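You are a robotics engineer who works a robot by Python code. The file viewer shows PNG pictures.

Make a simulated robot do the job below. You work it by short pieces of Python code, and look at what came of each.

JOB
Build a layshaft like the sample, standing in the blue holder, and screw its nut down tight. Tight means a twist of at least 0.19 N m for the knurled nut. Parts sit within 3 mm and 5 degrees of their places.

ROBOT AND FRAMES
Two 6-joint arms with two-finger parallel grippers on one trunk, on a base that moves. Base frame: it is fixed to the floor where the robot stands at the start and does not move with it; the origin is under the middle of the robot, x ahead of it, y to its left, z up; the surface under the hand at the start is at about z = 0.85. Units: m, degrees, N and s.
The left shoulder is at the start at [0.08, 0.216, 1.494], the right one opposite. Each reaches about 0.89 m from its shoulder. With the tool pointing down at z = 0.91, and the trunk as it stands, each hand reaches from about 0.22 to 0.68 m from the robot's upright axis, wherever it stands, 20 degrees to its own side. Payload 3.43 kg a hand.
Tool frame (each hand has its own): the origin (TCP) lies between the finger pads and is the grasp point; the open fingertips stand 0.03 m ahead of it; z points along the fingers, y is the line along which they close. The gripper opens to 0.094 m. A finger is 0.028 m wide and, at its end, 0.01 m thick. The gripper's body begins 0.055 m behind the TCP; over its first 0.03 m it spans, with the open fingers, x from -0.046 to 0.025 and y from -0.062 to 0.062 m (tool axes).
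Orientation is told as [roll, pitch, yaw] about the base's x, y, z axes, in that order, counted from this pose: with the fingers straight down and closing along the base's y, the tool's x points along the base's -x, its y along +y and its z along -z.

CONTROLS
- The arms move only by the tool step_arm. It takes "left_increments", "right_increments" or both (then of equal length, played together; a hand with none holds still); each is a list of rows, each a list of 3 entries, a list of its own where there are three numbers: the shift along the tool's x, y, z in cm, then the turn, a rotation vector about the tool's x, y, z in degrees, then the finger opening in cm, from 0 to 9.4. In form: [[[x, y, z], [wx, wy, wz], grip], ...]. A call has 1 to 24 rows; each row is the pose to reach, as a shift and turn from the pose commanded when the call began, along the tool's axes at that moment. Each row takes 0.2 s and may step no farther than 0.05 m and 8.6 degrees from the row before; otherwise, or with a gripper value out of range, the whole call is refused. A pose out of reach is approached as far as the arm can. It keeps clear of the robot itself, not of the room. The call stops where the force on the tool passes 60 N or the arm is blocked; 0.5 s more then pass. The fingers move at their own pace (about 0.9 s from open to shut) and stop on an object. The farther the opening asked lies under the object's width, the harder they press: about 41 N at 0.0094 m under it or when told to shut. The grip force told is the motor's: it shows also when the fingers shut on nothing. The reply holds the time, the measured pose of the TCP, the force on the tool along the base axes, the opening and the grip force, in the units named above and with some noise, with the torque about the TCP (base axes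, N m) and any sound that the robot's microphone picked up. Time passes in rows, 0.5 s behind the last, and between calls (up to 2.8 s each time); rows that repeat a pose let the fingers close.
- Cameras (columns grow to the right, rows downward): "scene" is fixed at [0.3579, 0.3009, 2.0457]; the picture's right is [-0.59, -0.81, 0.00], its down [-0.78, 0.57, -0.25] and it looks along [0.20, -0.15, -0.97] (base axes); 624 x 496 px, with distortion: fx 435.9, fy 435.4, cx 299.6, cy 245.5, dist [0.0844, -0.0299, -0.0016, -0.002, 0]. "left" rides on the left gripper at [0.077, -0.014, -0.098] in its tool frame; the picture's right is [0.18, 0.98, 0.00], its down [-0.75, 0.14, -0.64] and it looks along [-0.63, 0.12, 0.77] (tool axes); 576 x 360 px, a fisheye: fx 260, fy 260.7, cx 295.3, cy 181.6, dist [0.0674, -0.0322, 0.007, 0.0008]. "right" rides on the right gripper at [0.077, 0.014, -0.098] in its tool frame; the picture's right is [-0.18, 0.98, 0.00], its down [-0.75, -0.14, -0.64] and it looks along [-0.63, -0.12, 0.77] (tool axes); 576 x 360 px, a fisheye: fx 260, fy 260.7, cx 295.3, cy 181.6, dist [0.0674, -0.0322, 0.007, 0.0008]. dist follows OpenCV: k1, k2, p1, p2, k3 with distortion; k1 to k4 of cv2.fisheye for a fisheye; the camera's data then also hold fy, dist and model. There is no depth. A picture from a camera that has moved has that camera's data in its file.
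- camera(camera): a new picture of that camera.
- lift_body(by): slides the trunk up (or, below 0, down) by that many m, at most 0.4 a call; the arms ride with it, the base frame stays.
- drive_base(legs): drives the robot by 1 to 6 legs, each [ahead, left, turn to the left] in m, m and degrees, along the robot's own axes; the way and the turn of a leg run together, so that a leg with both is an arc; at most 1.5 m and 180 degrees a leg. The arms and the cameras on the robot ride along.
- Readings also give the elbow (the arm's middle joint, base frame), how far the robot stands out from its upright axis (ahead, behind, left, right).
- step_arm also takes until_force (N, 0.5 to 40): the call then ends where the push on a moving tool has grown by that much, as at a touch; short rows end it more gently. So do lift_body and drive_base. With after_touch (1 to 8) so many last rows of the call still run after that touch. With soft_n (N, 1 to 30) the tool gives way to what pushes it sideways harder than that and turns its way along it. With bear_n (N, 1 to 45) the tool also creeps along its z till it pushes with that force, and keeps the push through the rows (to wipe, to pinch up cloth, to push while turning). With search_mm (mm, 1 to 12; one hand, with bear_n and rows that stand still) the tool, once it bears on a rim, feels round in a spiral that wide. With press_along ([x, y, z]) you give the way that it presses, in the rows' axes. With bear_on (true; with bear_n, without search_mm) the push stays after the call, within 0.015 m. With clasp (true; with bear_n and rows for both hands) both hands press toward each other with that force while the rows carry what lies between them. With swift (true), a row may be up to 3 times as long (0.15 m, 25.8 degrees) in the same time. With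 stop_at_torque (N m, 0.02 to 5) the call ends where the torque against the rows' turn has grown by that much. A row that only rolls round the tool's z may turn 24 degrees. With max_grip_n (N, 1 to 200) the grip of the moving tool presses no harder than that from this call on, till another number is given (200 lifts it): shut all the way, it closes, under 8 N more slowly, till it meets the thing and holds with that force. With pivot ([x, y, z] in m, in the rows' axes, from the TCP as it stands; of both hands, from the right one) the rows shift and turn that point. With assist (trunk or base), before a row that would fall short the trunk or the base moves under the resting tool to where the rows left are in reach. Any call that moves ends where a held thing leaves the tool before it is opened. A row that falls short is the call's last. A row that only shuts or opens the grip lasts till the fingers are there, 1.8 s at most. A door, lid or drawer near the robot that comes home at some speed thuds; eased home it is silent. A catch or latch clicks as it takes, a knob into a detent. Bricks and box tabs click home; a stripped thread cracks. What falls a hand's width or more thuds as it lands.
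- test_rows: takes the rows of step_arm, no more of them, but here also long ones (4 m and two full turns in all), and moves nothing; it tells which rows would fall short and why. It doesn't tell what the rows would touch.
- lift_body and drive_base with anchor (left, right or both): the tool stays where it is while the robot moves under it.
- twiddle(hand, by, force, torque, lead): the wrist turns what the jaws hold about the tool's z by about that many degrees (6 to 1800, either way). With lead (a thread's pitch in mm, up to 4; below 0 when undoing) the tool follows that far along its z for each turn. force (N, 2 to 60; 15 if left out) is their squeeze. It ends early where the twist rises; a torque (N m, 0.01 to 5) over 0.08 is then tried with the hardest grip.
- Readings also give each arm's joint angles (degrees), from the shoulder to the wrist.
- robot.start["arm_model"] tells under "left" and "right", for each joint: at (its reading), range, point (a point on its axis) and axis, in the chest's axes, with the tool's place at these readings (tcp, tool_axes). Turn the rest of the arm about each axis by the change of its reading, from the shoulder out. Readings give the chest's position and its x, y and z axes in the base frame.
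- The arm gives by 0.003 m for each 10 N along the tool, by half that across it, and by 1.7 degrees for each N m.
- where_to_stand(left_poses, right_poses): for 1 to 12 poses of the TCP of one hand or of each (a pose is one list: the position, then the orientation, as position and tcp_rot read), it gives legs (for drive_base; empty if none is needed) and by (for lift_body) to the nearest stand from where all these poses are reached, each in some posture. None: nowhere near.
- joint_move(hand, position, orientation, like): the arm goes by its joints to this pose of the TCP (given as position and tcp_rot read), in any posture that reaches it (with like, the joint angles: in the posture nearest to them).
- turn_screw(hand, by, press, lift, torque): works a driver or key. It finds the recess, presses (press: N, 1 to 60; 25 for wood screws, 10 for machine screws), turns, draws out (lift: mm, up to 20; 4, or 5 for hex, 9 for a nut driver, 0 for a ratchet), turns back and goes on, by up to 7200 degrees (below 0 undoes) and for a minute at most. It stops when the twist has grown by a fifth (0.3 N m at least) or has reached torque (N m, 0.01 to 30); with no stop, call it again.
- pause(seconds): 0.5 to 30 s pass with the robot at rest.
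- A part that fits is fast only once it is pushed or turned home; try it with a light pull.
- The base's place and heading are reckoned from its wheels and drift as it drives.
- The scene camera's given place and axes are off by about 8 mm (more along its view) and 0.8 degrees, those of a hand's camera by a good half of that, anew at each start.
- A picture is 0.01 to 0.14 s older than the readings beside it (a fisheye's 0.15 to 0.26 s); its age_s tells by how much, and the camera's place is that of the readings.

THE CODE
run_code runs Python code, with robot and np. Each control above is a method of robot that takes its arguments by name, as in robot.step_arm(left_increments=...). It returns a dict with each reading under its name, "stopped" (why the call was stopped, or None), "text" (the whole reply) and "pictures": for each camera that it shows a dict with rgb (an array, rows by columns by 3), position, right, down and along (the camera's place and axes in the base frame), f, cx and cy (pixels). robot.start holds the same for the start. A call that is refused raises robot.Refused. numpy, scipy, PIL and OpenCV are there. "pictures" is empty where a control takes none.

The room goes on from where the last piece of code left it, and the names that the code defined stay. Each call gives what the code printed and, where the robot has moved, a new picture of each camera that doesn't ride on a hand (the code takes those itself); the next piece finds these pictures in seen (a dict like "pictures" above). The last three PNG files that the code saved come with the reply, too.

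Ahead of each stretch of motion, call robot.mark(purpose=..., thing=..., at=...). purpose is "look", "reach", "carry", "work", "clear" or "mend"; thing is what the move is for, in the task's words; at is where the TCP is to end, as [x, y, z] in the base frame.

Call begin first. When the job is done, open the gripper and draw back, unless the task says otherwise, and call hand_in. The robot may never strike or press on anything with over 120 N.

Request:
begin()

```text
The code runs in /workdir/runs/start0.
clock: 0.0
left_position: [0.5753, 0.3292, 1.0805]
left_tcp_rot: [0.0, 0.0, 0.1]
left_contact_force: [-0.3, -0.3, 0.1]
left_wrist_torque: [-0.01, 0.0, 0.01]
left_opening: 0.0943
left_finger_force: 0.0
left_joint angles: [12.8, 27.8, 0.0, 85.9, 0.0, -113.7, -12.8]
left_elbow: [0.2749, 0.2583, 1.19]
right_position: [0.4973, -0.5168, 1.0005]
right_tcp_rot: [0.0, 0.0, 0.0]
right_contact_force: [-0.4, 0.2, -0.1]
right_wrist_torque: [-0.02, 0.01, -0.02]
right_opening: 0.094
right_finger_force: 0.1
right_joint angles: [35.9, 26.5, 0.0, 73.5, 0.0, -99.9, -35.9]
right_elbow: [0.2364, -0.3299, 1.1853]
trunk travel left (down, up): [-0.826, 0.014]
robot x, y, heading: [0.0016, 0.0023, -0.1]
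stands out: [0.622, 0.332, 0.39, 0.579]
chest position: [-0.0001, 0.0, 1.4949]
chest axes: [[1.0, 0.0, -0.0003], [0.0, 1.0, 0.0], [0.0003, 0.0, 1.0]]
at 0 s; pictures: scene
```

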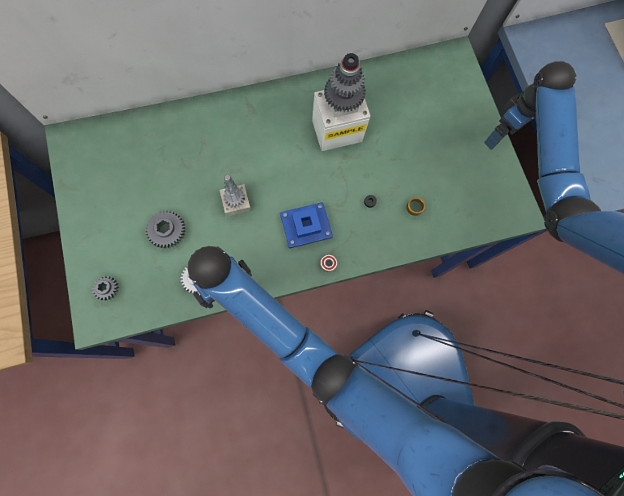

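```python
from PIL import Image
import cv2
print(robot.start.keys())
for k,v in robot.start.items():
    if k not in('pictures','text'): print(k,v)
pics={}
for c in ['scene','left','right']:
    r=robot.camera(camera=c)
    pics[c]=r['pictures'][c]
    print(c,{k:v for k,v in pics[c].items() if k!='rgb'})
def sv(p,name,s=2,box=None):
    im=Image.fromarray(p['rgb'] if isinstance(p,dict) else p)
    if box: im=im.crop(box)
    im.resize((int(im.width*s),int(im.height*s)),Image.LANCZOS).save(name)
sv(pics['scene'],'s.png',3,(30,20,560,360))
sv(pics['left'],'l.png');sv(pics['right'],'r.png')
```

```text
dict_keys(['stopped', 'text', 'clock', 'left_position', 'left_tcp_rot', 'left_contact_force', 'left_wrist_torque', 'left_opening', 'left_finger_force', 'left_joint angles', 'left_elbow', 'right_position', 'right_tcp_rot', 'right_contact_force', 'right_wrist_torque', 'right_opening', 'right_finger_force', 'right_joint angles', 'right_elbow', 'trunk travel left (down, up)', 'robot x, y, heading', 'stands out', 'chest position', 'chest axes', 'pictures', 'arm_model'])
stopped None
clock 0.0
left_position [0.5753, 0.3292, 1.0805]
left_tcp_rot [0.0, 0.0, 0.1]
left_contact_force [-0.3, -0.3, 0.1]
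left_wrist_torque [-0.01, 0.0, 0.01]
left_opening 0.0943
left_finger_force 0.0
left_joint angles [12.8, 27.8, 0.0, 85.9, 0.0, -113.7, -12.8]
left_elbow [0.2749, 0.2583, 1.19]
right_position [0.4973, -0.5168, 1.0005]
right_tcp_rot [0.0, 0.0, 0.0]
right_contact_force [-0.4, 0.2, -0.1]
right_wrist_torque [-0.02, 0.01, -0.02]
right_opening 0.094
right_finger_force 0.1
right_joint angles [35.9, 26.5, 0.0, 73.5, 0.0, -99.9, -35.9]
right_elbow [0.2364, -0.3299, 1.1853]
trunk travel left (down, up) [-0.826, 0.014]
robot x, y, heading [0.0016, 0.0023, -0.1]
stands out [0.622, 0.332, 0.39, 0.579]
chest position [-0.0001, 0.0, 1.4949]
chest axes [[1.0, 0.0, -0.0003], [0.0, 1.0, 0.0], [0.0003, 0.0, 1.0]]
arm_model {'left': {'at': [12.77, 27.8, 0.0, 85.92, 0.0, -113.72, -12.77], 'range': [[-107.0, 107.0], [-66.0, 124.0], [0.0, 0.0], [2.0, 147.0], [-164.0, 164.0], [-115.0, 115.0], [-172.0, 172.0]], 'point': [[0.0796, 0.2157, 0.1021], [0.0796, 0.2157, 0.0002], [0.1291, 0.2269, -0.0959], [0.2765, 0.2603, -0.3031], [0.3817, 0.2842, -0.296], [0.5745, 0.3279, -0.2091], [0.5745, 0.3279, -0.2791]], 'axis': [[-0.0003, 0.0, 1.0], [0.2211, -0.9753, 0.0001], [0.0, 0.0, 0.0], [0.2211, -0.9753, 0.0001], [-0.8928, -0.2024, -0.4025], [0.2211, -0.9752, 0.0001], [-0.0003, 0.0, 1.0]], 'slides': [False, False, False, False, False, False, False], 'tcp': [0.5746, 0.3279, -0.4141], 'tool_axes': [[-1.0, 0.0, -0.0003], [0.0, 1.0, 0.0], [0.0003, 0.0, -1.0]]}, 'right': {'at': [35.92, 26.46, 0.0, 73.47, 0.0, -99.93, -35.91], 'range': [[-107.0, 107.0], [-66.0, 124.0], [0.0, 0.0], [2.0, 147.0], [-164.0, 164.0], [-115.0, 115.0], [-172.0, 172.0]], 'point': [[0.0796, -0.2156, 0.1021], [0.0796, -0.2156, 0.0002], [0.1189, -0.244, -0.0971], [0.2373, -0.3298, -0.3077], [0.3235, -0.3923, -0.3266], [0.4958, -0.517, -0.2893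], [0.4958, -0.5171, -0.3593]], 'axis': [[0.0003, 0.0, -1.0], [-0.5867, -0.8098, -0.0001], [0.0, 0.0, 0.0], [-0.5867, -0.8098, -0.0001], [0.7976, -0.5779, 0.1728], [-0.5867, -0.8098, -0.0001], [0.0004, -0.0001, -1.0]], 'slides': [False, False, False, False, False, False, False], 'tcp': [0.4959, -0.5171, -0.4943], 'tool_axes': [[-1.0, 0.0002, -0.0004], [0.0002, 1.0, -0.0001], [0.0004, -0.0001, -1.0]]}}
scene {'position': array([0.3579, 0.3009, 2.0457]), 'right': array([-0.5865, -0.8099,  0.    ]), 'down': array([-0.7837,  0.5676, -0.2523]), 'along': array([ 0.2043, -0.148 , -0.9677]), 'f': 435.9, 'cx': 299.6, 'cy': 245.5, 'fy': 435.4, 'dist': array([ 0.0844, -0.0299, -0.0016, -0.002 ,  0.    ]), 'model': 'radial', 'age_s': 0.041}
left {'position': array([0.4977, 0.3145, 1.1773]), 'right': array([-1.841e-01,  9.829e-01,  6.000e-04]), 'down': array([0.7538, 0.1408, 0.6418]), 'along': array([ 0.6307,  0.1187, -0.7669]), 'f': 260.0, 'cx': 295.3, 'cy': 181.6, 'fy': 260.7, 'dist': array([ 0.0674, -0.0322,  0.007 ,  0.0008]), 'model': 'fisheye', 'age_s': 0.213}
right {'position': array([ 0.4184, -0.5024,  1.0971]), 'right': array([ 1.827e-01,  9.832e-01, -5.000e-04]), 'down': array([ 0.7536, -0.1398,  0.6422]), 'along': array([ 0.6313, -0.1178, -0.7666]), 'f': 260.0, 'cx': 295.3, 'cy': 181.6, 'fy': 260.7, 'dist': array([ 0.0674, -0.0322,  0.007 ,  0.0008]), 'model': 'fisheye', 'age_s': 0.237}
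at 0 s; pictures: s.png, l.png, r.png
```

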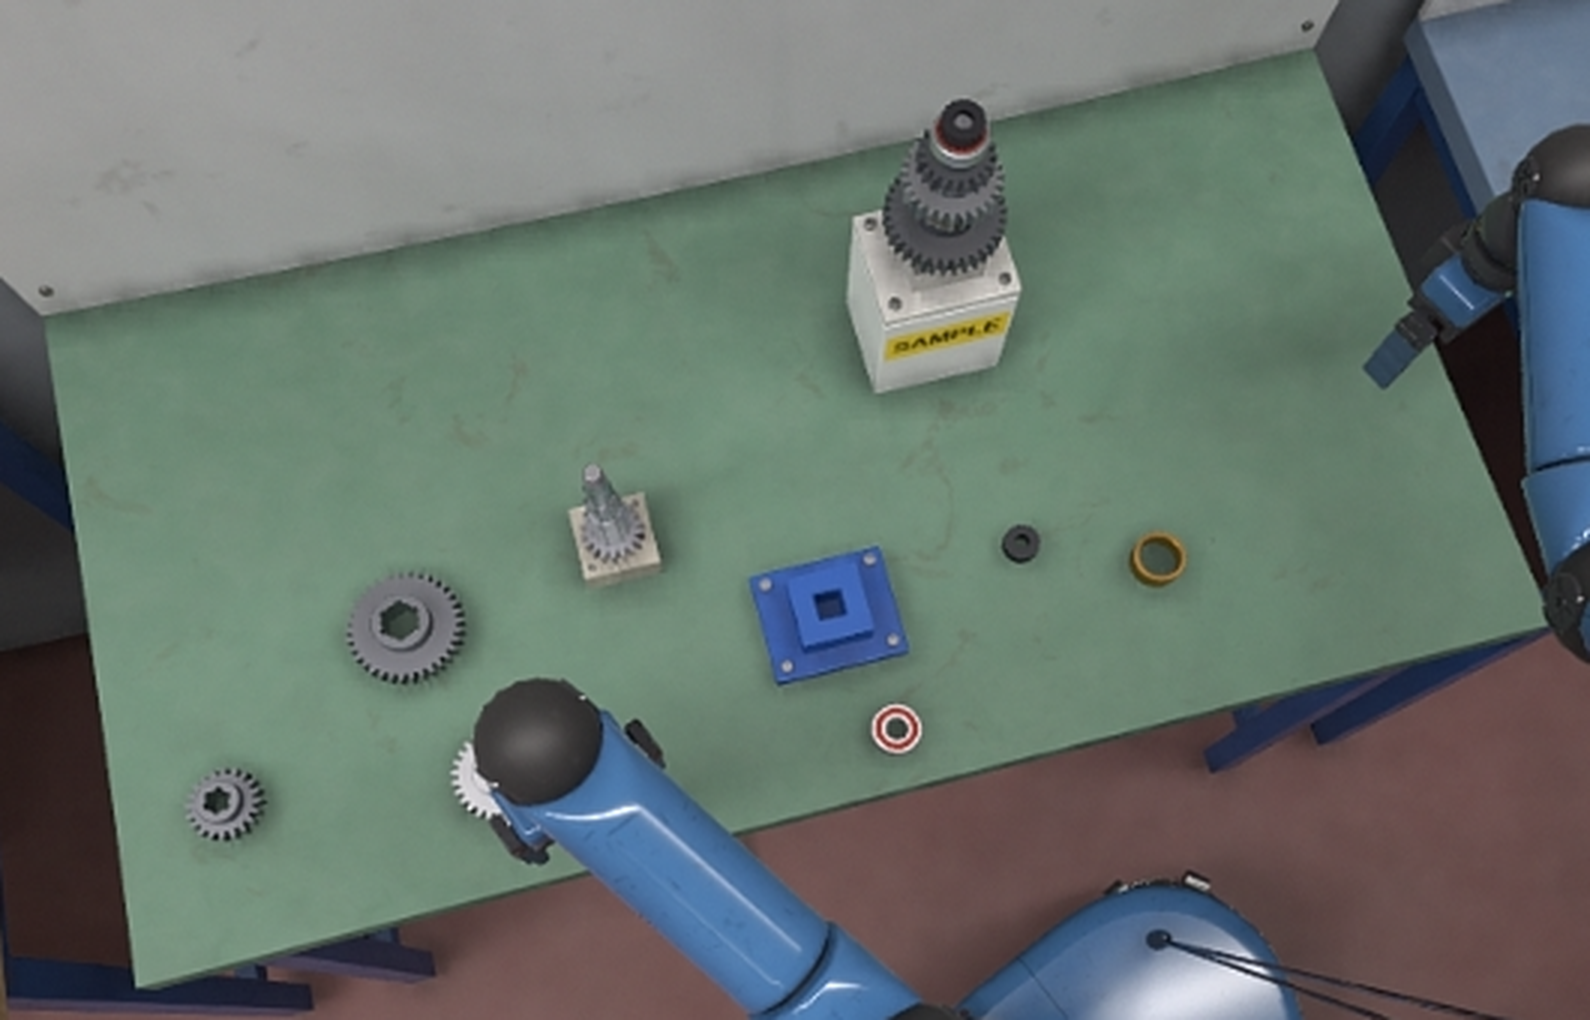

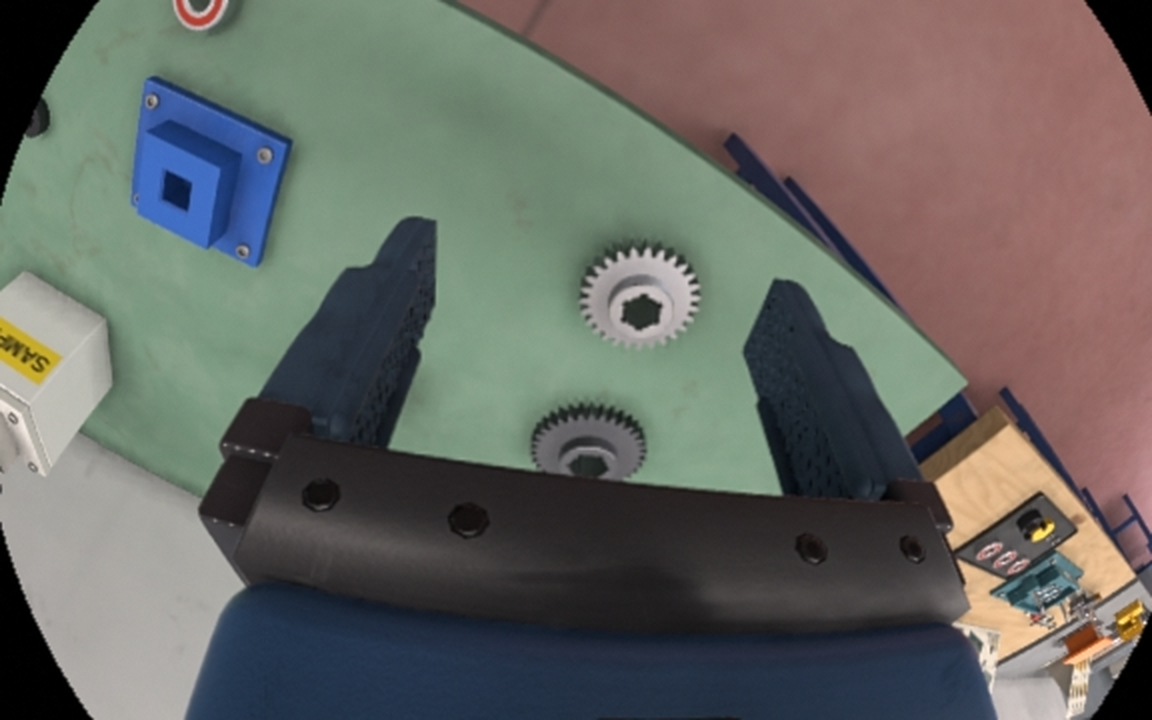

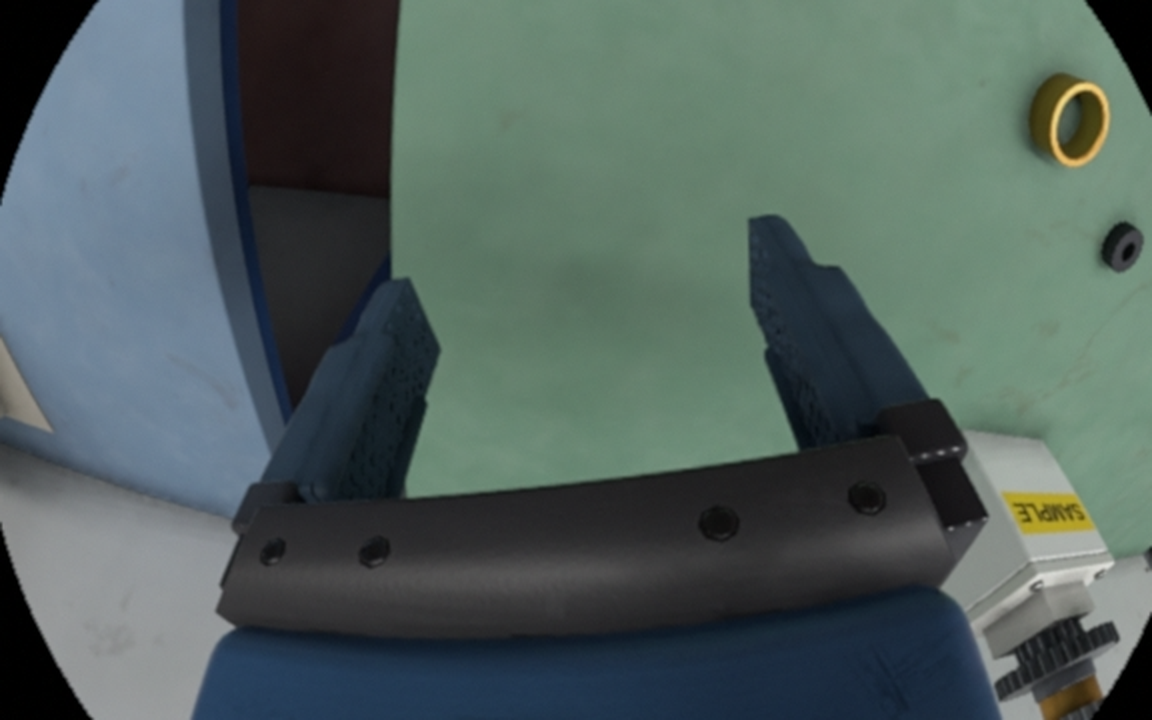

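```python
from scipy.spatial.transform import Rotation as Rot
def avg(c,n=8):
    ps=[robot.camera(camera=c)['pictures'][c] for _ in range(n)]
    p=dict(ps[-1]); p['rgb']=np.mean([q['rgb'].astype(float) for q in ps],0).round().astype(np.uint8)
    for k in ['position','right','down','along']: p[k]=np.mean([q[k] for q in ps],0)
    return p
def KD(p):
    return np.array([[p['f'],0,p['cx']],[0,p['fy'],p['cy']],[0,0,1.]]),np.array(p['dist'],float)
def RC(p):
    M=np.array([p['right'],p['down'],p['along']],float).T
    u,s,vt=np.linalg.svd(M); return u@vt
def ray(p,uv):
    K,D=KD(p); uv=np.array(uv,float).reshape(-1,1,2)
    n=(cv2.fisheye.undistortPoints(uv,K,D) if p['model']=='fisheye' else cv2.undistortPoints(uv,K,D)).reshape(-1,2)
    d=np.c_[n,np.ones(len(n))]@RC(p).T
    return d/np.linalg.norm(d,axis=1)[:,None]
def onz(p,uv,z):
    d=ray(p,uv); o=np.array(p['position'])
    return (o+d*((z-o[2])/d[:,2])[:,None]).squeeze()
def proj(p,X):
    K,D=KD(p); X=(np.array(X,float).reshape(-1,3)-p['position'])@RC(p)
    if p['model']=='fisheye':
        r=np.hypot(X[:,0],X[:,1]); th=np.arctan2(r,X[:,2]); td=th*(1+D[0]*th**2+D[1]*th**4+D[2]*th**6+D[3]*th**8)
        return np.c_[K[0,0]*td*X[:,0]/r+K[0,2],K[1,1]*td*X[:,1]/r+K[1,2]].squeeze()
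    return cv2.projectPoints(X,np.zeros(3),np.zeros(3),K,D)[0].reshape(-1,2).squeeze()
def tri(obs):
    A=np.zeros((3,3));b=np.zeros(3);L=[]
    for p,uv in obs:
        d=ray(p,uv)[0];M=np.eye(3)-np.outer(d,d);A+=M;b+=M@p['position'];L.append((M,p['position']))
    X=np.linalg.solve(A,b);return X,[np.linalg.norm(M@(X-o)) for M,o in L]
from PIL import ImageDraw
def crop(p,c,h,s=8,grid=True,pts=None,gain=1,gam=1):
    w,hh=(h,h) if np.isscalar(h) else h
    x0,y0=int(c[0]-w),int(c[1]-hh)
    a=(np.clip((p['rgb']/255.*gain),0,1)**gam*255).astype(np.uint8)
    im=Image.fromarray(a).crop((x0,y0,x0+2*w,y0+2*hh)).resize((2*w*s,2*hh*s),Image.BICUBIC)
    d=ImageDraw.Draw(im)
    if grid:
        for x in range((x0//10+1)*10,x0+2*w,10):
            X=(x-x0+.5)*s; d.line([(X,0),(X,6)],fill=(255,255,0)); d.text((X-8,7),str(x),fill=(255,255,0))
        for y in range((y0//10+1)*10,y0+2*hh,10):
            Y=(y-y0+.5)*s; d.line([(0,Y),(6,Y)],fill=(255,255,0)); d.text((8,Y-5),str(y),fill=(255,255,0))
    if pts is not None:
        for q in np.array(pts).reshape(-1,2):
            X=(q[0]-x0+.5)*s;Y=(q[1]-y0+.5)*s; d.ellipse([X-1,Y-1,X+1,Y+1],fill=(255,0,255))
    return im
def tile(ims,name,cols=3):
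    W=max(i.width for i in ims);H=max(i.height for i in ims);cols=min(cols,len(ims));rows=-(-len(ims)//cols)
    o=Image.new('RGB',(W*cols,H*rows))
    for k,i in enumerate(ims): o.paste(i,((k%cols)*W,(k//cols)*H))
    o.save(name)
np.set_printoptions(precision=4,suppress=True)
S0=avg('scene',12);L0=avg('left');R0=avg('right')
print(robot.camera(camera='scene')['text'])
tile([crop(S0,(343,100),(40,55),9),crop(R0,(525,305),(45,55),9,gam=.7)],'a.png')
tile([crop(S0,c,30,8) for c in [(234,195),(306,225),(165,229),(105,288),(329,263),(393,204)]],'b.png')
tile([crop(L0,(320,148),35,10),crop(L0,(105,85),50,7)],'c.png')
```

```text
taken
at 0 s; pictures: a.png, b.png, c.png
```

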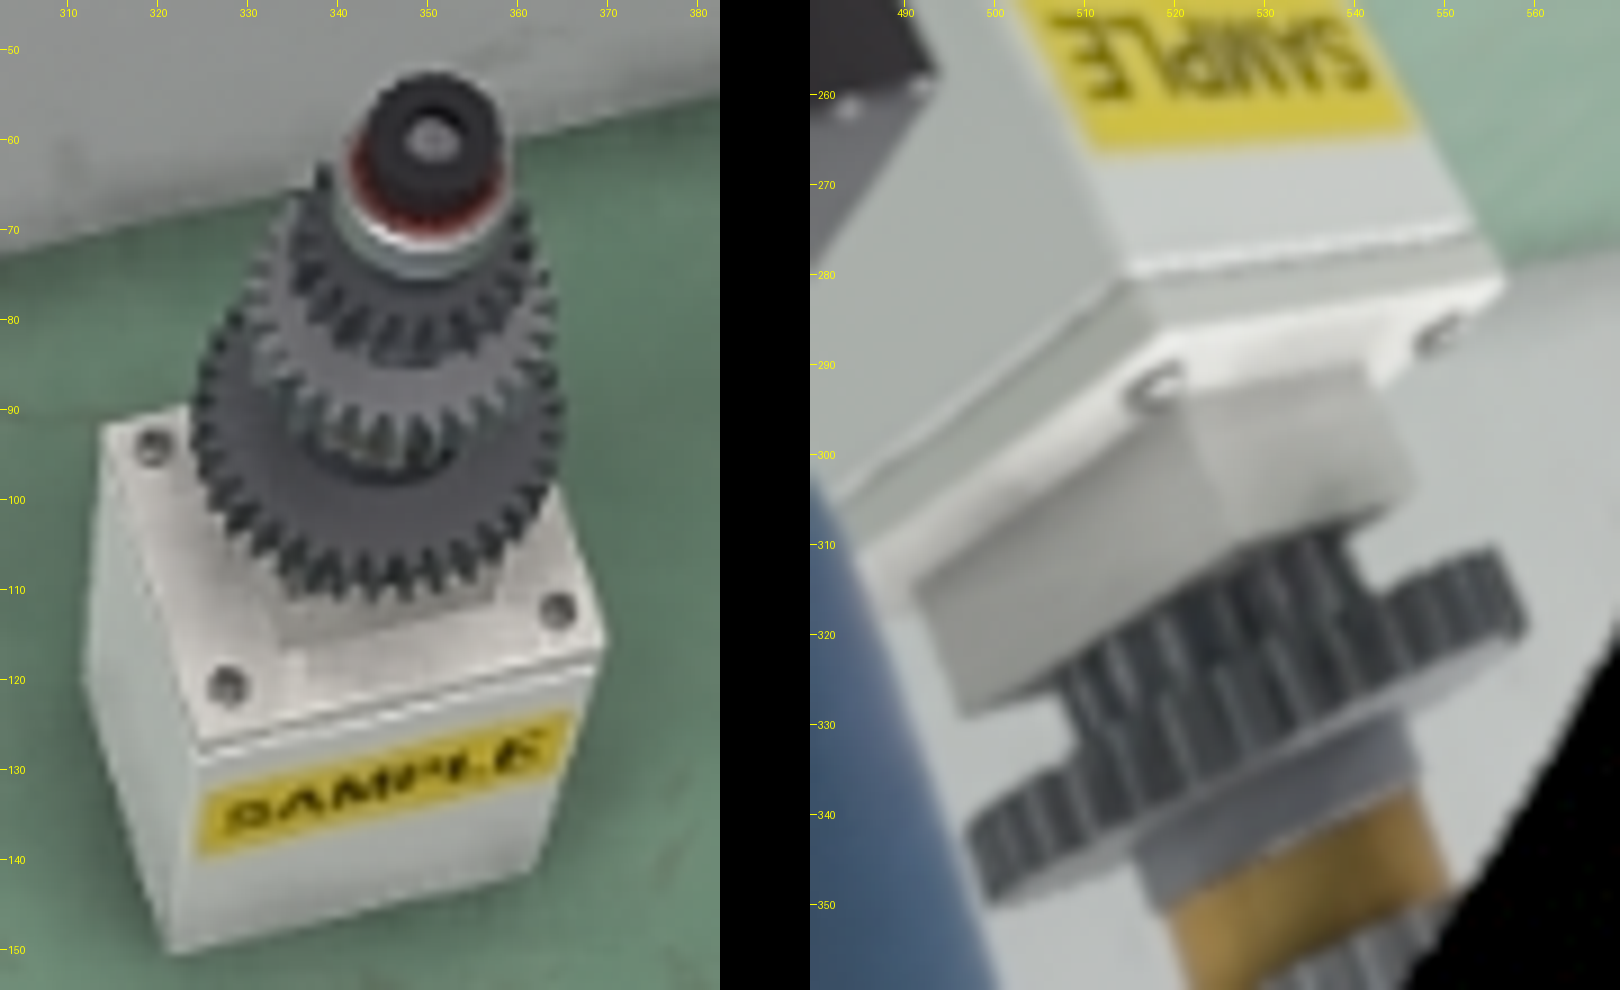

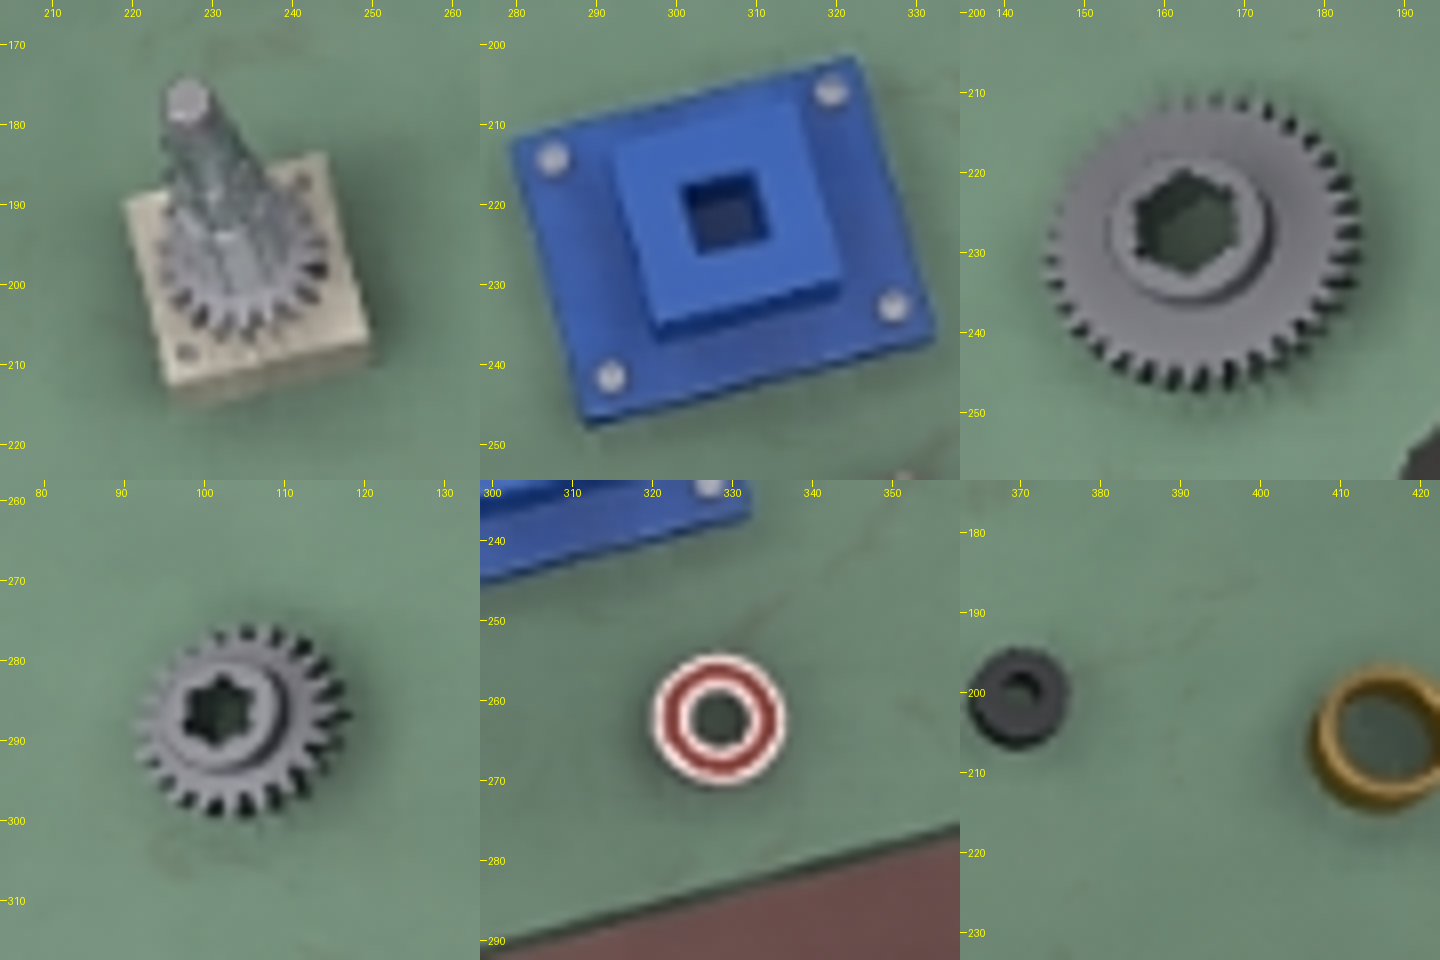

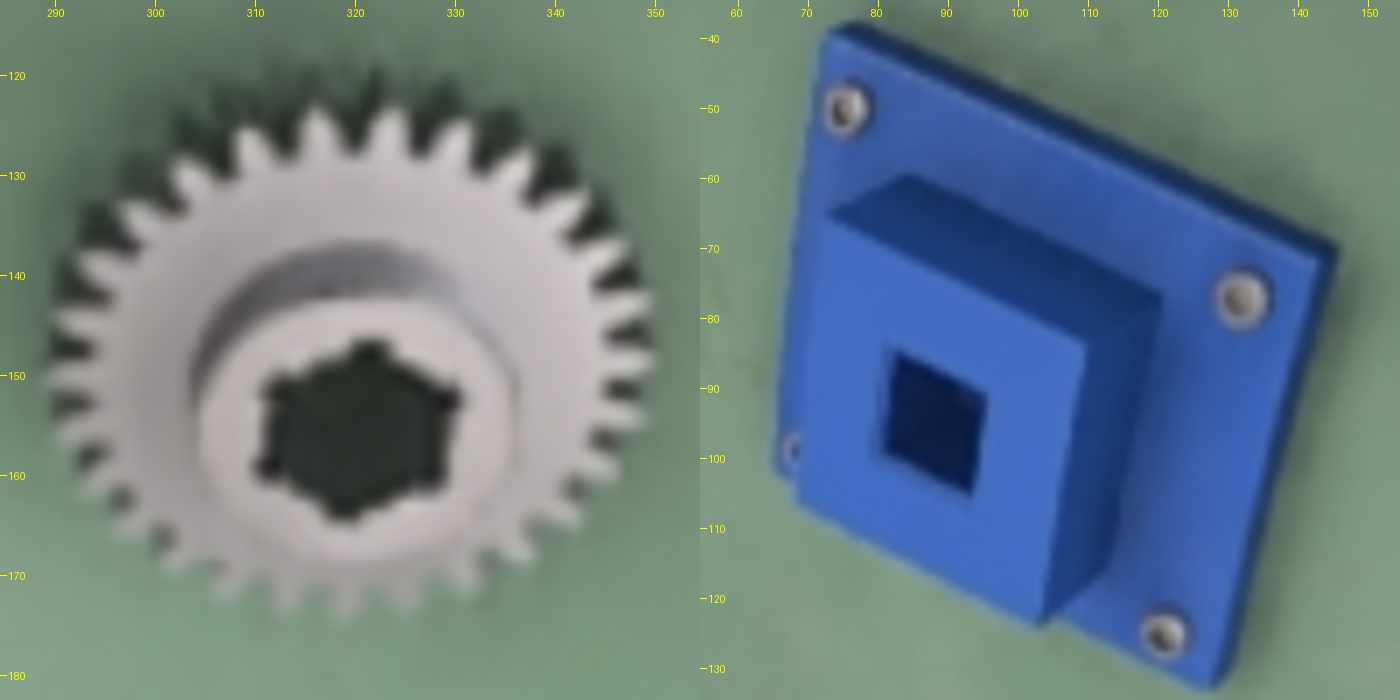

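```python
# holder features: scene vs left
HS={'s_near_r':((327,232.8),(75.3,50)),'s_near_l':((291.8,241.5),(131.6,77.2)),'s_far_l':((284.6,214.2),(120.6,125)),
't_near_r':((320.5,229.3),(73,65)),'t_near_l':((297,235),(109.6,83.6)),'t_far_l':((292,212.6),(103,124.3)),'t_far_r':((314.3,207.2),(68,106.5)),
'h_near_r':((311.6,224.3),(81.4,84)),'h_near_l':((302.5,226.5),(95.6,91)),'h_far_l':((300.4,217.6),(93.2,105.6)),'h_far_r':((309.6,215.5),(79.4,99))}
for k,(a,b) in HS.items(): print(k,*tri([(S0,a),(L0,b)]))
print('ring',tri([(S0,(416,205)),(R0,(540.5,61.5))]))
print('nut',tri([(S0,(370,200.2)),(R0,(563,124))]))
print('big',tri([(S0,(162.8,226.3)),(L0,(294,232))]))
for n,uv,z in [('big',(162.8,226.3),.875),('small',(101.7,286.2),.875),('brg',(328.3,262.3),.862),('nut',(370,200.2),.862),('ring',(416,205),.87),('st1',(218.8,189.6),.88),('st2',(243.8,183.5),.88),('st3',(249.6,206.3),.88),('st4',(224.3,212.5),.88),('st4b',(226,215.8),.85),('st3b',(250.5,210),.85),('samp b1',(321.5,150.6),.85),('samp b2',(362,141.3),.85)]:
    print(n,onz(S0,uv,z))
for z in [.98,1.0,1.02,1.04]: print(onz(S0,(226.8,177),z))
for z in [1.1,1.12,1.14,1.16]: print(onz(S0,(350.7,60),z))
print('mid',onz(L0,(320.2,155.5),.875))
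for uv in [(46,125),(76,349),(544,229),(467,37)]: print(onz(S0,uv,.85))
```

```text
s_near_r [0.5796 0.0408 0.8879] [np.float64(0.007607037107410117), np.float64(0.007607037107409973)]
s_near_l [0.6156 0.1327 0.8901] [np.float64(0.008235964918290347), np.float64(0.008235964918290522)]
s_far_l [0.6937 0.0988 0.8803] [np.float64(0.009786722608126856), np.float64(0.009786722608126904)]
t_near_r [0.5936 0.0534 0.909 ] [np.float64(0.00778338432443713), np.float64(0.007783384324437096)]
t_near_l [0.6167 0.1139 0.9125] [np.float64(0.00854888756467154), np.float64(0.00854888756467155)]
t_far_l [0.6798 0.0845 0.9033] [np.float64(0.008361929049147895), np.float64(0.008361929049147919)]
t_far_r [0.6545 0.0274 0.9073] [np.float64(0.008668174741736083), np.float64(0.00866817474173601)]
h_near_r [0.6192 0.0639 0.9093] [np.float64(0.007947748139450624), np.float64(0.007947748139450532)]
h_near_l [0.6283 0.0871 0.9096] [np.float64(0.008324795677004249), np.float64(0.008324795677004296)]
h_far_l [0.6525 0.0752 0.9054] [np.float64(0.009460290519008811), np.float64(0.009460290519008846)]
h_far_r [0.643  0.0519 0.9058] [np.float64(0.008708676621733693), np.float64(0.008708676621733835)]
ring (array([ 0.5021, -0.2231,  0.8513]), [np.float64(0.008690711675558951), np.float64(0.008690711675558889)])
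nut (array([ 0.5956, -0.1273,  0.845 ]), [np.float64(0.0060057931525844), np.float64(0.006005793152584463)])
big (array([0.88  , 0.3913, 0.8614]), [np.float64(0.007421572637226933), np.float64(0.007421572637226767)])
big [0.8727 0.3975 0.875 ]
small [0.8228 0.6144 0.875 ]
brg [0.5219 0.0836 0.862 ]
nut [ 0.5981 -0.1232  0.862 ]
ring [ 0.5084 -0.2165  0.87  ]
st1 [0.8718 0.2122 0.88  ]
st2 [0.846  0.1442 0.88  ]
st3 [0.7795 0.1698 0.88  ]
st4 [0.8056 0.2376 0.88  ]
st4b [0.806  0.2376 0.85  ]
st3b [0.7795 0.1707 0.85  ]
samp b1 [ 0.8096 -0.1073  0.85  ]
samp b2 [ 0.7624 -0.2236  0.85  ]
[0.845  0.1834 0.98  ]
[0.8359 0.1856 1.    ]
[0.8267 0.1879 1.02  ]
[0.8176 0.1901 1.04  ]
[ 0.868  -0.2254  1.1   ]
[ 0.8572 -0.2142  1.12  ]
[ 0.8464 -0.2031  1.14  ]
[ 0.8356 -0.192   1.16  ]
mid [0.693  0.3869 0.875 ]
[1.3469 0.5085 0.85  ]
[0.7254 0.7543 0.85  ]
[ 0.2463 -0.4653  0.85  ]
[ 0.8497 -0.7063  0.85  ]
at 0 s; pictures: none, as the robot has not moved
```

```python
from scipy.optimize import least_squares
AM=robot.start['arm_model']
R0T=np.diag([-1.,1,-1])
def Rt(rpy): return Rot.from_euler('xyz',rpy,degrees=True).as_matrix()@R0T
def rpy(R): return Rot.from_matrix(R@R0T).as_euler('xyz',degrees=True)
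def fk(h,q):
    m=AM[h];p=np.array(m['tcp']);R=np.array(m['tool_axes']).T
    for i in range(6,-1,-1):
        a=np.array(m['axis'][i]); 
        if not a.any(): continue
        Q=Rot.from_rotvec(a*np.radians(q[i]-m['at'][i])).as_matrix();o=np.array(m['point'][i])
        p=o+Q@(p-o);R=Q@R
    return p,R
def Rz(a): return Rot.from_euler('z',a,degrees=True).as_matrix()
def ik(h,P,R,stand,q0=None):
    x,y,hd,z=stand
    Pc=Rz(-hd)@(np.array(P)-[x,y,z]);Rc=Rz(-hd)@R
    q0=np.array(AM[h]['at'] if q0 is None else q0,float)
    def f(q):
        p,Rr=fk(h,q);return np.r_[(p-Pc)*100,Rot.from_matrix(Rr@Rc.T).as_rotvec()*20,q[2]]
    s=least_squares(f,q0);return s.x.round(0),round(np.abs(s.fun).max(),2)
for z in [.15,.25,.35]: print([onz(S0,uv,z) for uv in [(415,313),(440,322),(385,328),(462,355),(355,358),(472,400)]])
n=np.array([.931,-.366]);v=np.array([.366,.931])
for u_,v_,z in [(.05,.42,1.495),(.08,.42,1.495)]:
    xy=n*u_+v*v_;st=(*xy,-21.5,z);print(st)
    for h,nm,P in [('left','shaft',(.826,.19,1.0)),('left','shaft',(.826,.19,1.08)),('left','hold',(.636,.07,1.09)),('left','hold',(.636,.07,.95)),('left','big',(.875,.395,.885)),('left','mid',(.693,.387,.885)),('left','mid',(.693,.387,1.0)),('left','small',(.823,.614,.885)),('right','ring',(.505,-.22,.885)),('right','brg',(.522,.084,.885)),('right','nut',(.597,-.125,.885)),('right','hold',(.636,.07,1.09))]:
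        print(h,nm,P[2],*ik(h,P,Rt([0,0,-21.5]),st))
print(robot.where_to_stand(left_poses=[[.826,.19,1.0,0,0,-21],[.636,.07,1.07,0,0,-21],[.875,.395,.885,0,0,-21],[.823,.614,.885,0,0,-21]],right_poses=[[.505,-.22,.885,0,0,-21],[.636,.07,1.07,0,0,-21]]))
sv(S0,'s.png',2.4)
```

```text
[array([ 0.2241, -0.2146,  0.15  ]), array([ 0.1335, -0.2759,  0.15  ]), array([ 0.2495, -0.0705,  0.15  ]), array([-0.0218, -0.2604,  0.15  ]), array([0.2267, 0.1089, 0.15  ]), array([-0.176 , -0.1749,  0.15  ])]
[array([ 0.2312, -0.1874,  0.25  ]), array([ 0.1453, -0.2455,  0.25  ]), array([ 0.2552, -0.051 ,  0.25  ]), array([-0.0017, -0.2307,  0.25  ]), array([0.2337, 0.1191, 0.25  ]), array([-0.1478, -0.1498,  0.25  ])]
[array([ 0.2383, -0.1602,  0.35  ]), array([ 0.1571, -0.2151,  0.35  ]), array([ 0.2609, -0.0314,  0.35  ]), array([ 0.0183, -0.2011,  0.35  ]), array([0.2406, 0.1292, 0.35  ]), array([-0.1197, -0.1247,  0.35  ])]
(np.float64(0.20027), np.float64(0.37272), -21.5, 1.495)
left shaft 1.0 [-15.  43.  -0.  44.   0. -87.  15.] 0.0
left shaft 1.08 [ -15.   43.   -0.   60.    0. -102.   15.] 0.0
left hold 1.09 [ -38.   36.    0.   74.    0. -110.   38.] 0.0
left hold 0.95 [-38.  35.  -0.  50.   0. -85.  38.] 0.0
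left big 0.885 [  6.  40.   0.  29.  -0. -69.  -6.] 0.0
left mid 0.885 [ -3.   3.  -0.  85.   0. -88.   3.] 0.0
left mid 1.0 [  -3.    4.    0.  105.    0. -109.    3.] 0.0
left small 0.885 [ 30.  21.  -0.  61.  -0. -82. -30.] 0.0
right ring 0.885 [ 28.  22.  -0.  60.  -0. -82. -28.] 0.0
right brg 0.885 [-11.  -4.  -0.  93.   0. -89.  11.] 0.0
right nut 0.885 [ 12.  23.  -0.  58.  -0. -81. -12.] 0.0
right hold 1.09 [ -12.   19.   -0.  101.    0. -121.   12.] 0.0
(np.float64(0.22820000000000001), np.float64(0.36173999999999995), -21.5, 1.495)
left shaft 1.0 [-16.  36.   0.  57.   0. -93.  16.] 0.0
left shaft 1.08 [ -16.   37.   -0.   70.    0. -107.   16.] 0.0
left hold 1.09 [ -40.   32.   -0.   81.    0. -113.   40.] 0.0
left hold 0.95 [-40.  30.   0.  59.   0. -89.  40.] 0.0
left big 0.885 [  6.  30.   0.  47.  -0. -77.  -6.] 0.0
left mid 0.885 [ -4.  -2.  -0.  91.   0. -89.   4.] 0.0
left mid 1.0 [  -4.   -1.    0.  110.    0. -110.    4.] 0.0
left small 0.885 [ 32.  16.   0.  68.  -0. -84. -32.] 0.0
right ring 0.885 [ 30.  16.  -0.  68.  -0. -84. -30.] 0.0
right brg 0.885 [-12.  -8.  -0.  97.   0. -89.  12.] 0.0
right nut 0.885 [ 13.  17.  -0.  67.  -0. -84. -13.] 0.0
right hold 1.09 [ -13.   15.    0.  108.    0. -123.   13.] 0.0
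{'stopped': None, 'text': 'legs: None\nby: None', 'legs': None, 'by': None, 'pictures': {}}
at 0 s; pictures: scene, s.png
```

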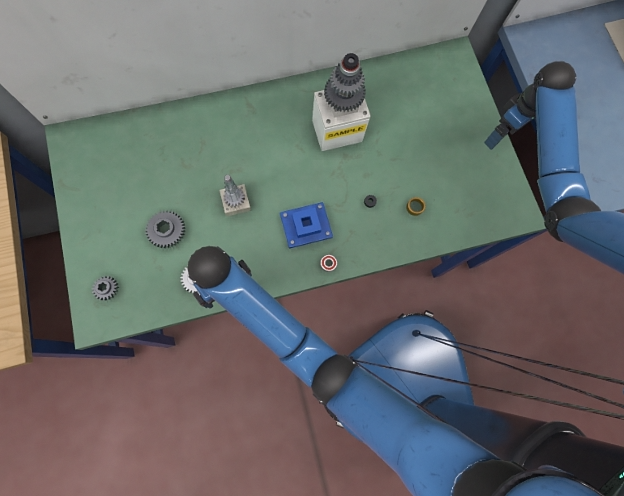

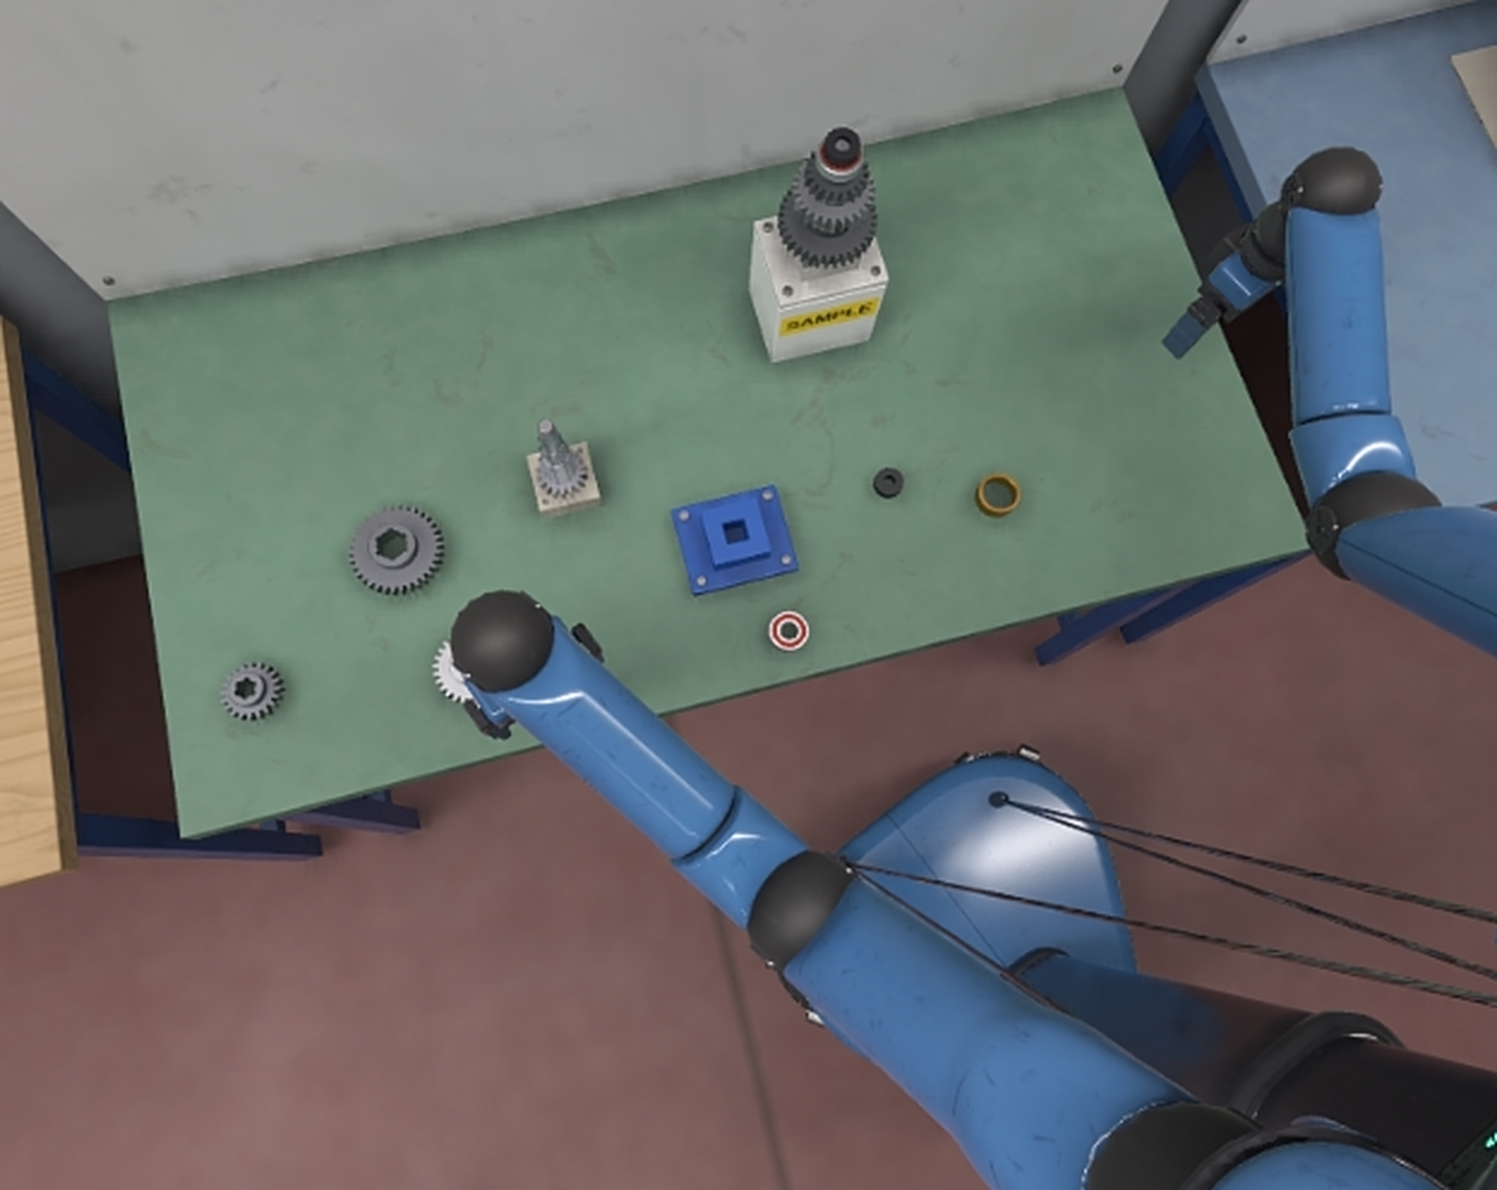

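```python
st=(.185,.367,-30,1.495)
for h,nm,P in [('left','shaft',(.826,.19,1.0)),('left','shaft',(.826,.19,1.08)),('left','hold',(.636,.07,1.09)),('left','hold',(.636,.07,.93)),('left','big',(.875,.395,.885)),('left','mid',(.693,.387,.885)),('left','small',(.823,.614,.885)),('right','ring',(.505,-.22,.885)),('right','brg',(.522,.084,.885)),('right','nut',(.597,-.125,.885)),('right','hold',(.636,.07,1.08))]:
    print(h,nm,P[2],*ik(h,P,Rt([0,0,-21.5]),st))
robot.mark(purpose='reach',thing='shaft',at=[0.847,0.364,1.08])
r=robot.drive_base(legs=[[0.085,0.407,-30]])
print(r['text'])
L1=avg('left');R1=avg('right');S1=avg('scene')
sv(L1,'l.png');sv(R1,'r.png')
```

```text
left shaft 1.0 [ -5.  37.   0.  56.   0. -93.  13.] 0.0
left shaft 1.08 [  -5.   38.   -0.   69.    0. -106.   13.] 0.0
left hold 1.09 [ -28.   31.    0.   83.    0. -114.   37.] 0.0
left hold 0.93 [-28.  29.   0.  57.   0. -86.  37.] 0.0
left big 0.885 [ 17.  34.  -0.  40.  -0. -74.  -8.] 0.0
left mid 0.885 [  9.   0.   0.  89.  -0. -89.  -1.] 0.0
left small 0.885 [ 42.  21.   0.  62.  -0. -82. -34.] 0.0
right ring 0.885 [ 15.  29.  -0.  49.  -0. -77. -24.] 0.0
right brg 0.885 [-21.   4.   0.  84.   0. -88.  13.] 0.0
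right nut 0.885 [  0.  33.   0.  42.   0. -75.  -9.] 0.0
right hold 1.08 [ -22.   26.    0.   89.    0. -115.   13.] 0.0
clock: 2.8
left_position: [0.8445, 0.3529, 1.0817]
left_tcp_rot: [0.1, -0.1, -30.7]
left_contact_force: [-0.6, -0.2, 0.4]
left_wrist_torque: [-0.01, -0.02, -0.01]
left_opening: 0.0943
left_finger_force: 0.1
left_joint angles: [12.8, 27.8, 0.0, 85.9, 0.0, -113.7, -12.8]
left_elbow: [0.5547, 0.4484, 1.1919]
right_position: [0.3458, -0.3331, 0.9987]
right_tcp_rot: [0.2, 0.0, -30.7]
right_contact_force: [-0.2, -0.1, 0.5]
right_wrist_torque: [0.0, -0.02, 0.01]
right_opening: 0.094
right_finger_force: 0.1
right_joint angles: [35.9, 26.5, 0.0, 73.3, 0.0, -99.8, -35.9]
right_elbow: [0.2206, -0.0382, 1.1871]
trunk travel left (down, up): [-0.826, 0.014]
robot x, y, heading: [0.1843, 0.3661, -31.1]
stands out: [0.621, 0.36, 0.388, 0.582]
chest position: [0.1828, 0.364, 1.494]
chest axes: [[0.8594, -0.5114, 0.0003], [0.5114, 0.8594, 0.0024], [-0.0015, -0.0019, 1.0]]
at 3 s; pictures: scene, l.png, r.png
```

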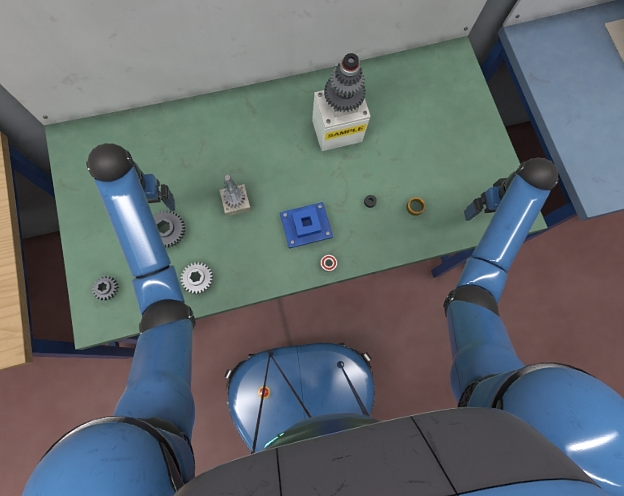

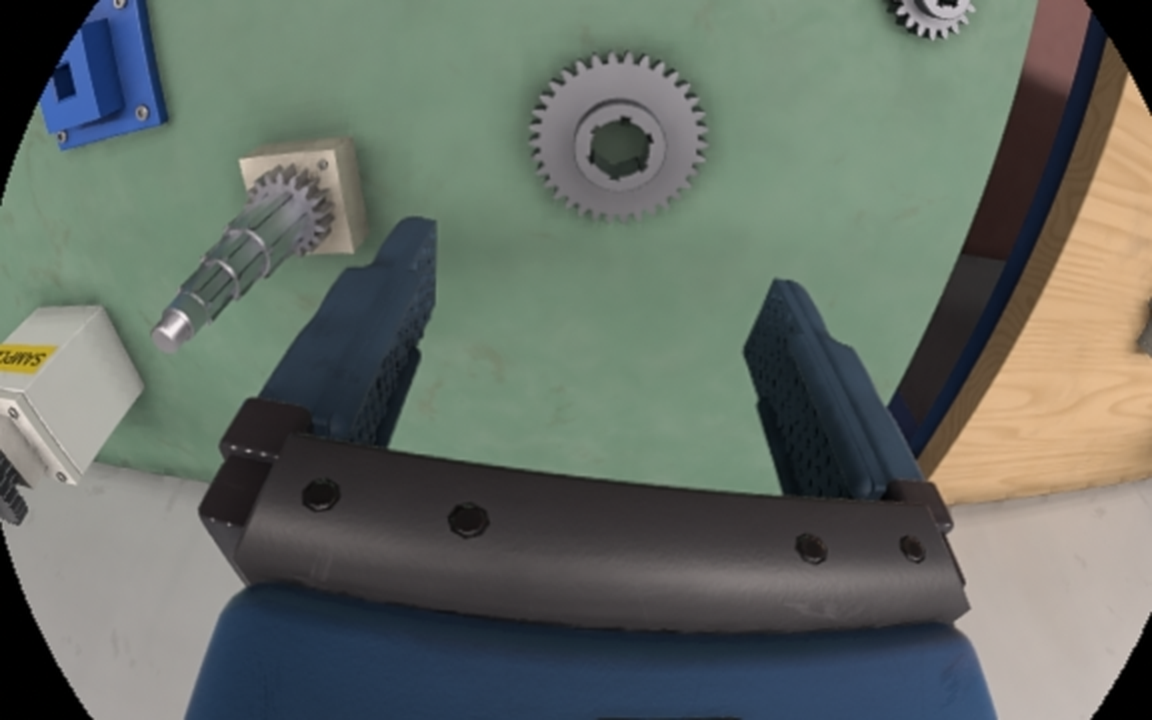

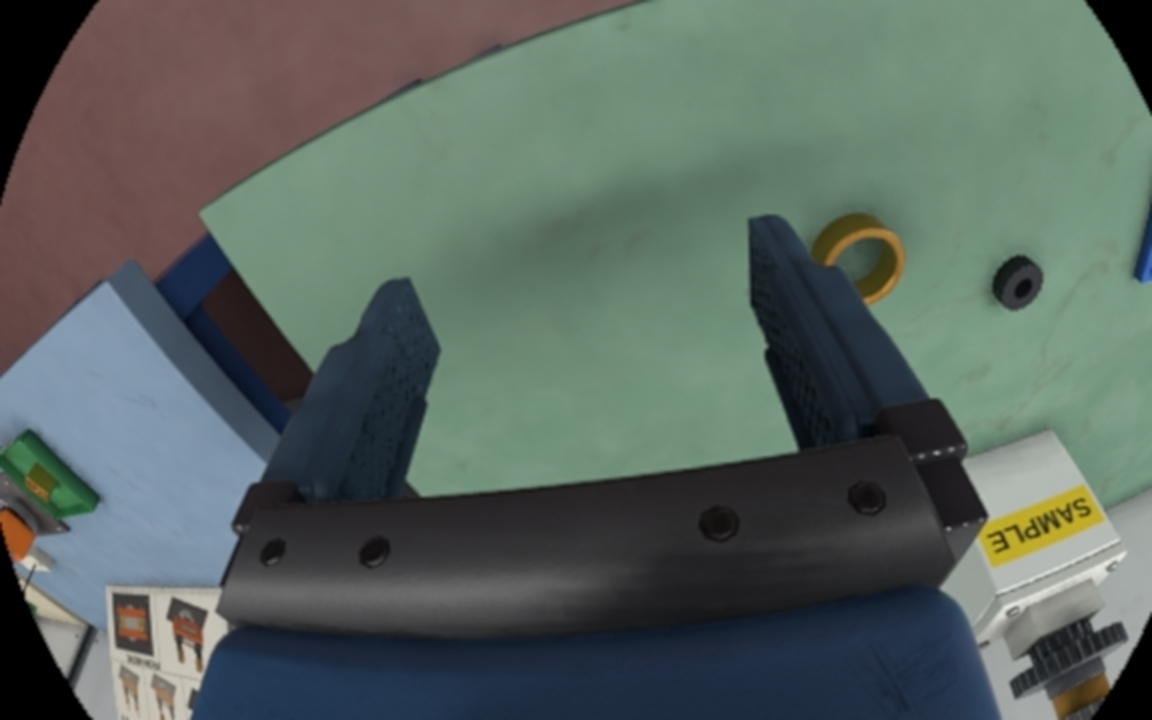

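```python
for p in (L1,R1): print({k:p[k] for k in ['position','right','down','along']})
ps=[robot.camera(camera='left')['pictures']['left'] for _ in range(4)]
print([q['position'] for q in ps],[q['along'] for q in ps])
tile([crop(L1,(130,122),(60,60),9),crop(L1,(310,68),(50,50),9)],'a.png')
M=np.float32([[-1,0,2*295.3],[0,1,0]])
m=cv2.warpAffine(R1['rgb'],M,(576,360))
g=lambda a:cv2.cvtColor(a,cv2.COLOR_RGB2GRAY)
sv((255*(np.dstack([g(L1['rgb']),g(m),g(m)])/255.)**.6).astype(np.uint8),'b.png',4,(90,90,500,330))
tile([crop(L1,(50,40),(40,40),10),crop(S1,(197,277),(25,25),12)],'c.png')
```

```text
{'position': array([0.7709, 0.3814, 1.1792]), 'right': array([0.3454, 0.9385, 0.0026]), 'down': array([ 0.7183, -0.2661,  0.6428]), 'along': array([ 0.6039, -0.2202, -0.7661])}
{'position': array([ 0.2856, -0.2804,  1.0961]), 'right': array([0.6605, 0.7509, 0.0017]), 'down': array([ 0.5748, -0.5071,  0.6422]), 'along': array([ 0.483 , -0.4232, -0.7666])}
[array([0.7709, 0.3814, 1.1792]), array([0.7709, 0.3814, 1.1792]), array([0.7709, 0.3814, 1.1792]), array([0.7709, 0.3814, 1.1792])] [array([ 0.6039, -0.2202, -0.7661]), array([ 0.6039, -0.2202, -0.7661]), array([ 0.6039, -0.2202, -0.7661]), array([ 0.6039, -0.2202, -0.7661])]
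at 3 s; pictures: b.png, c.png
```

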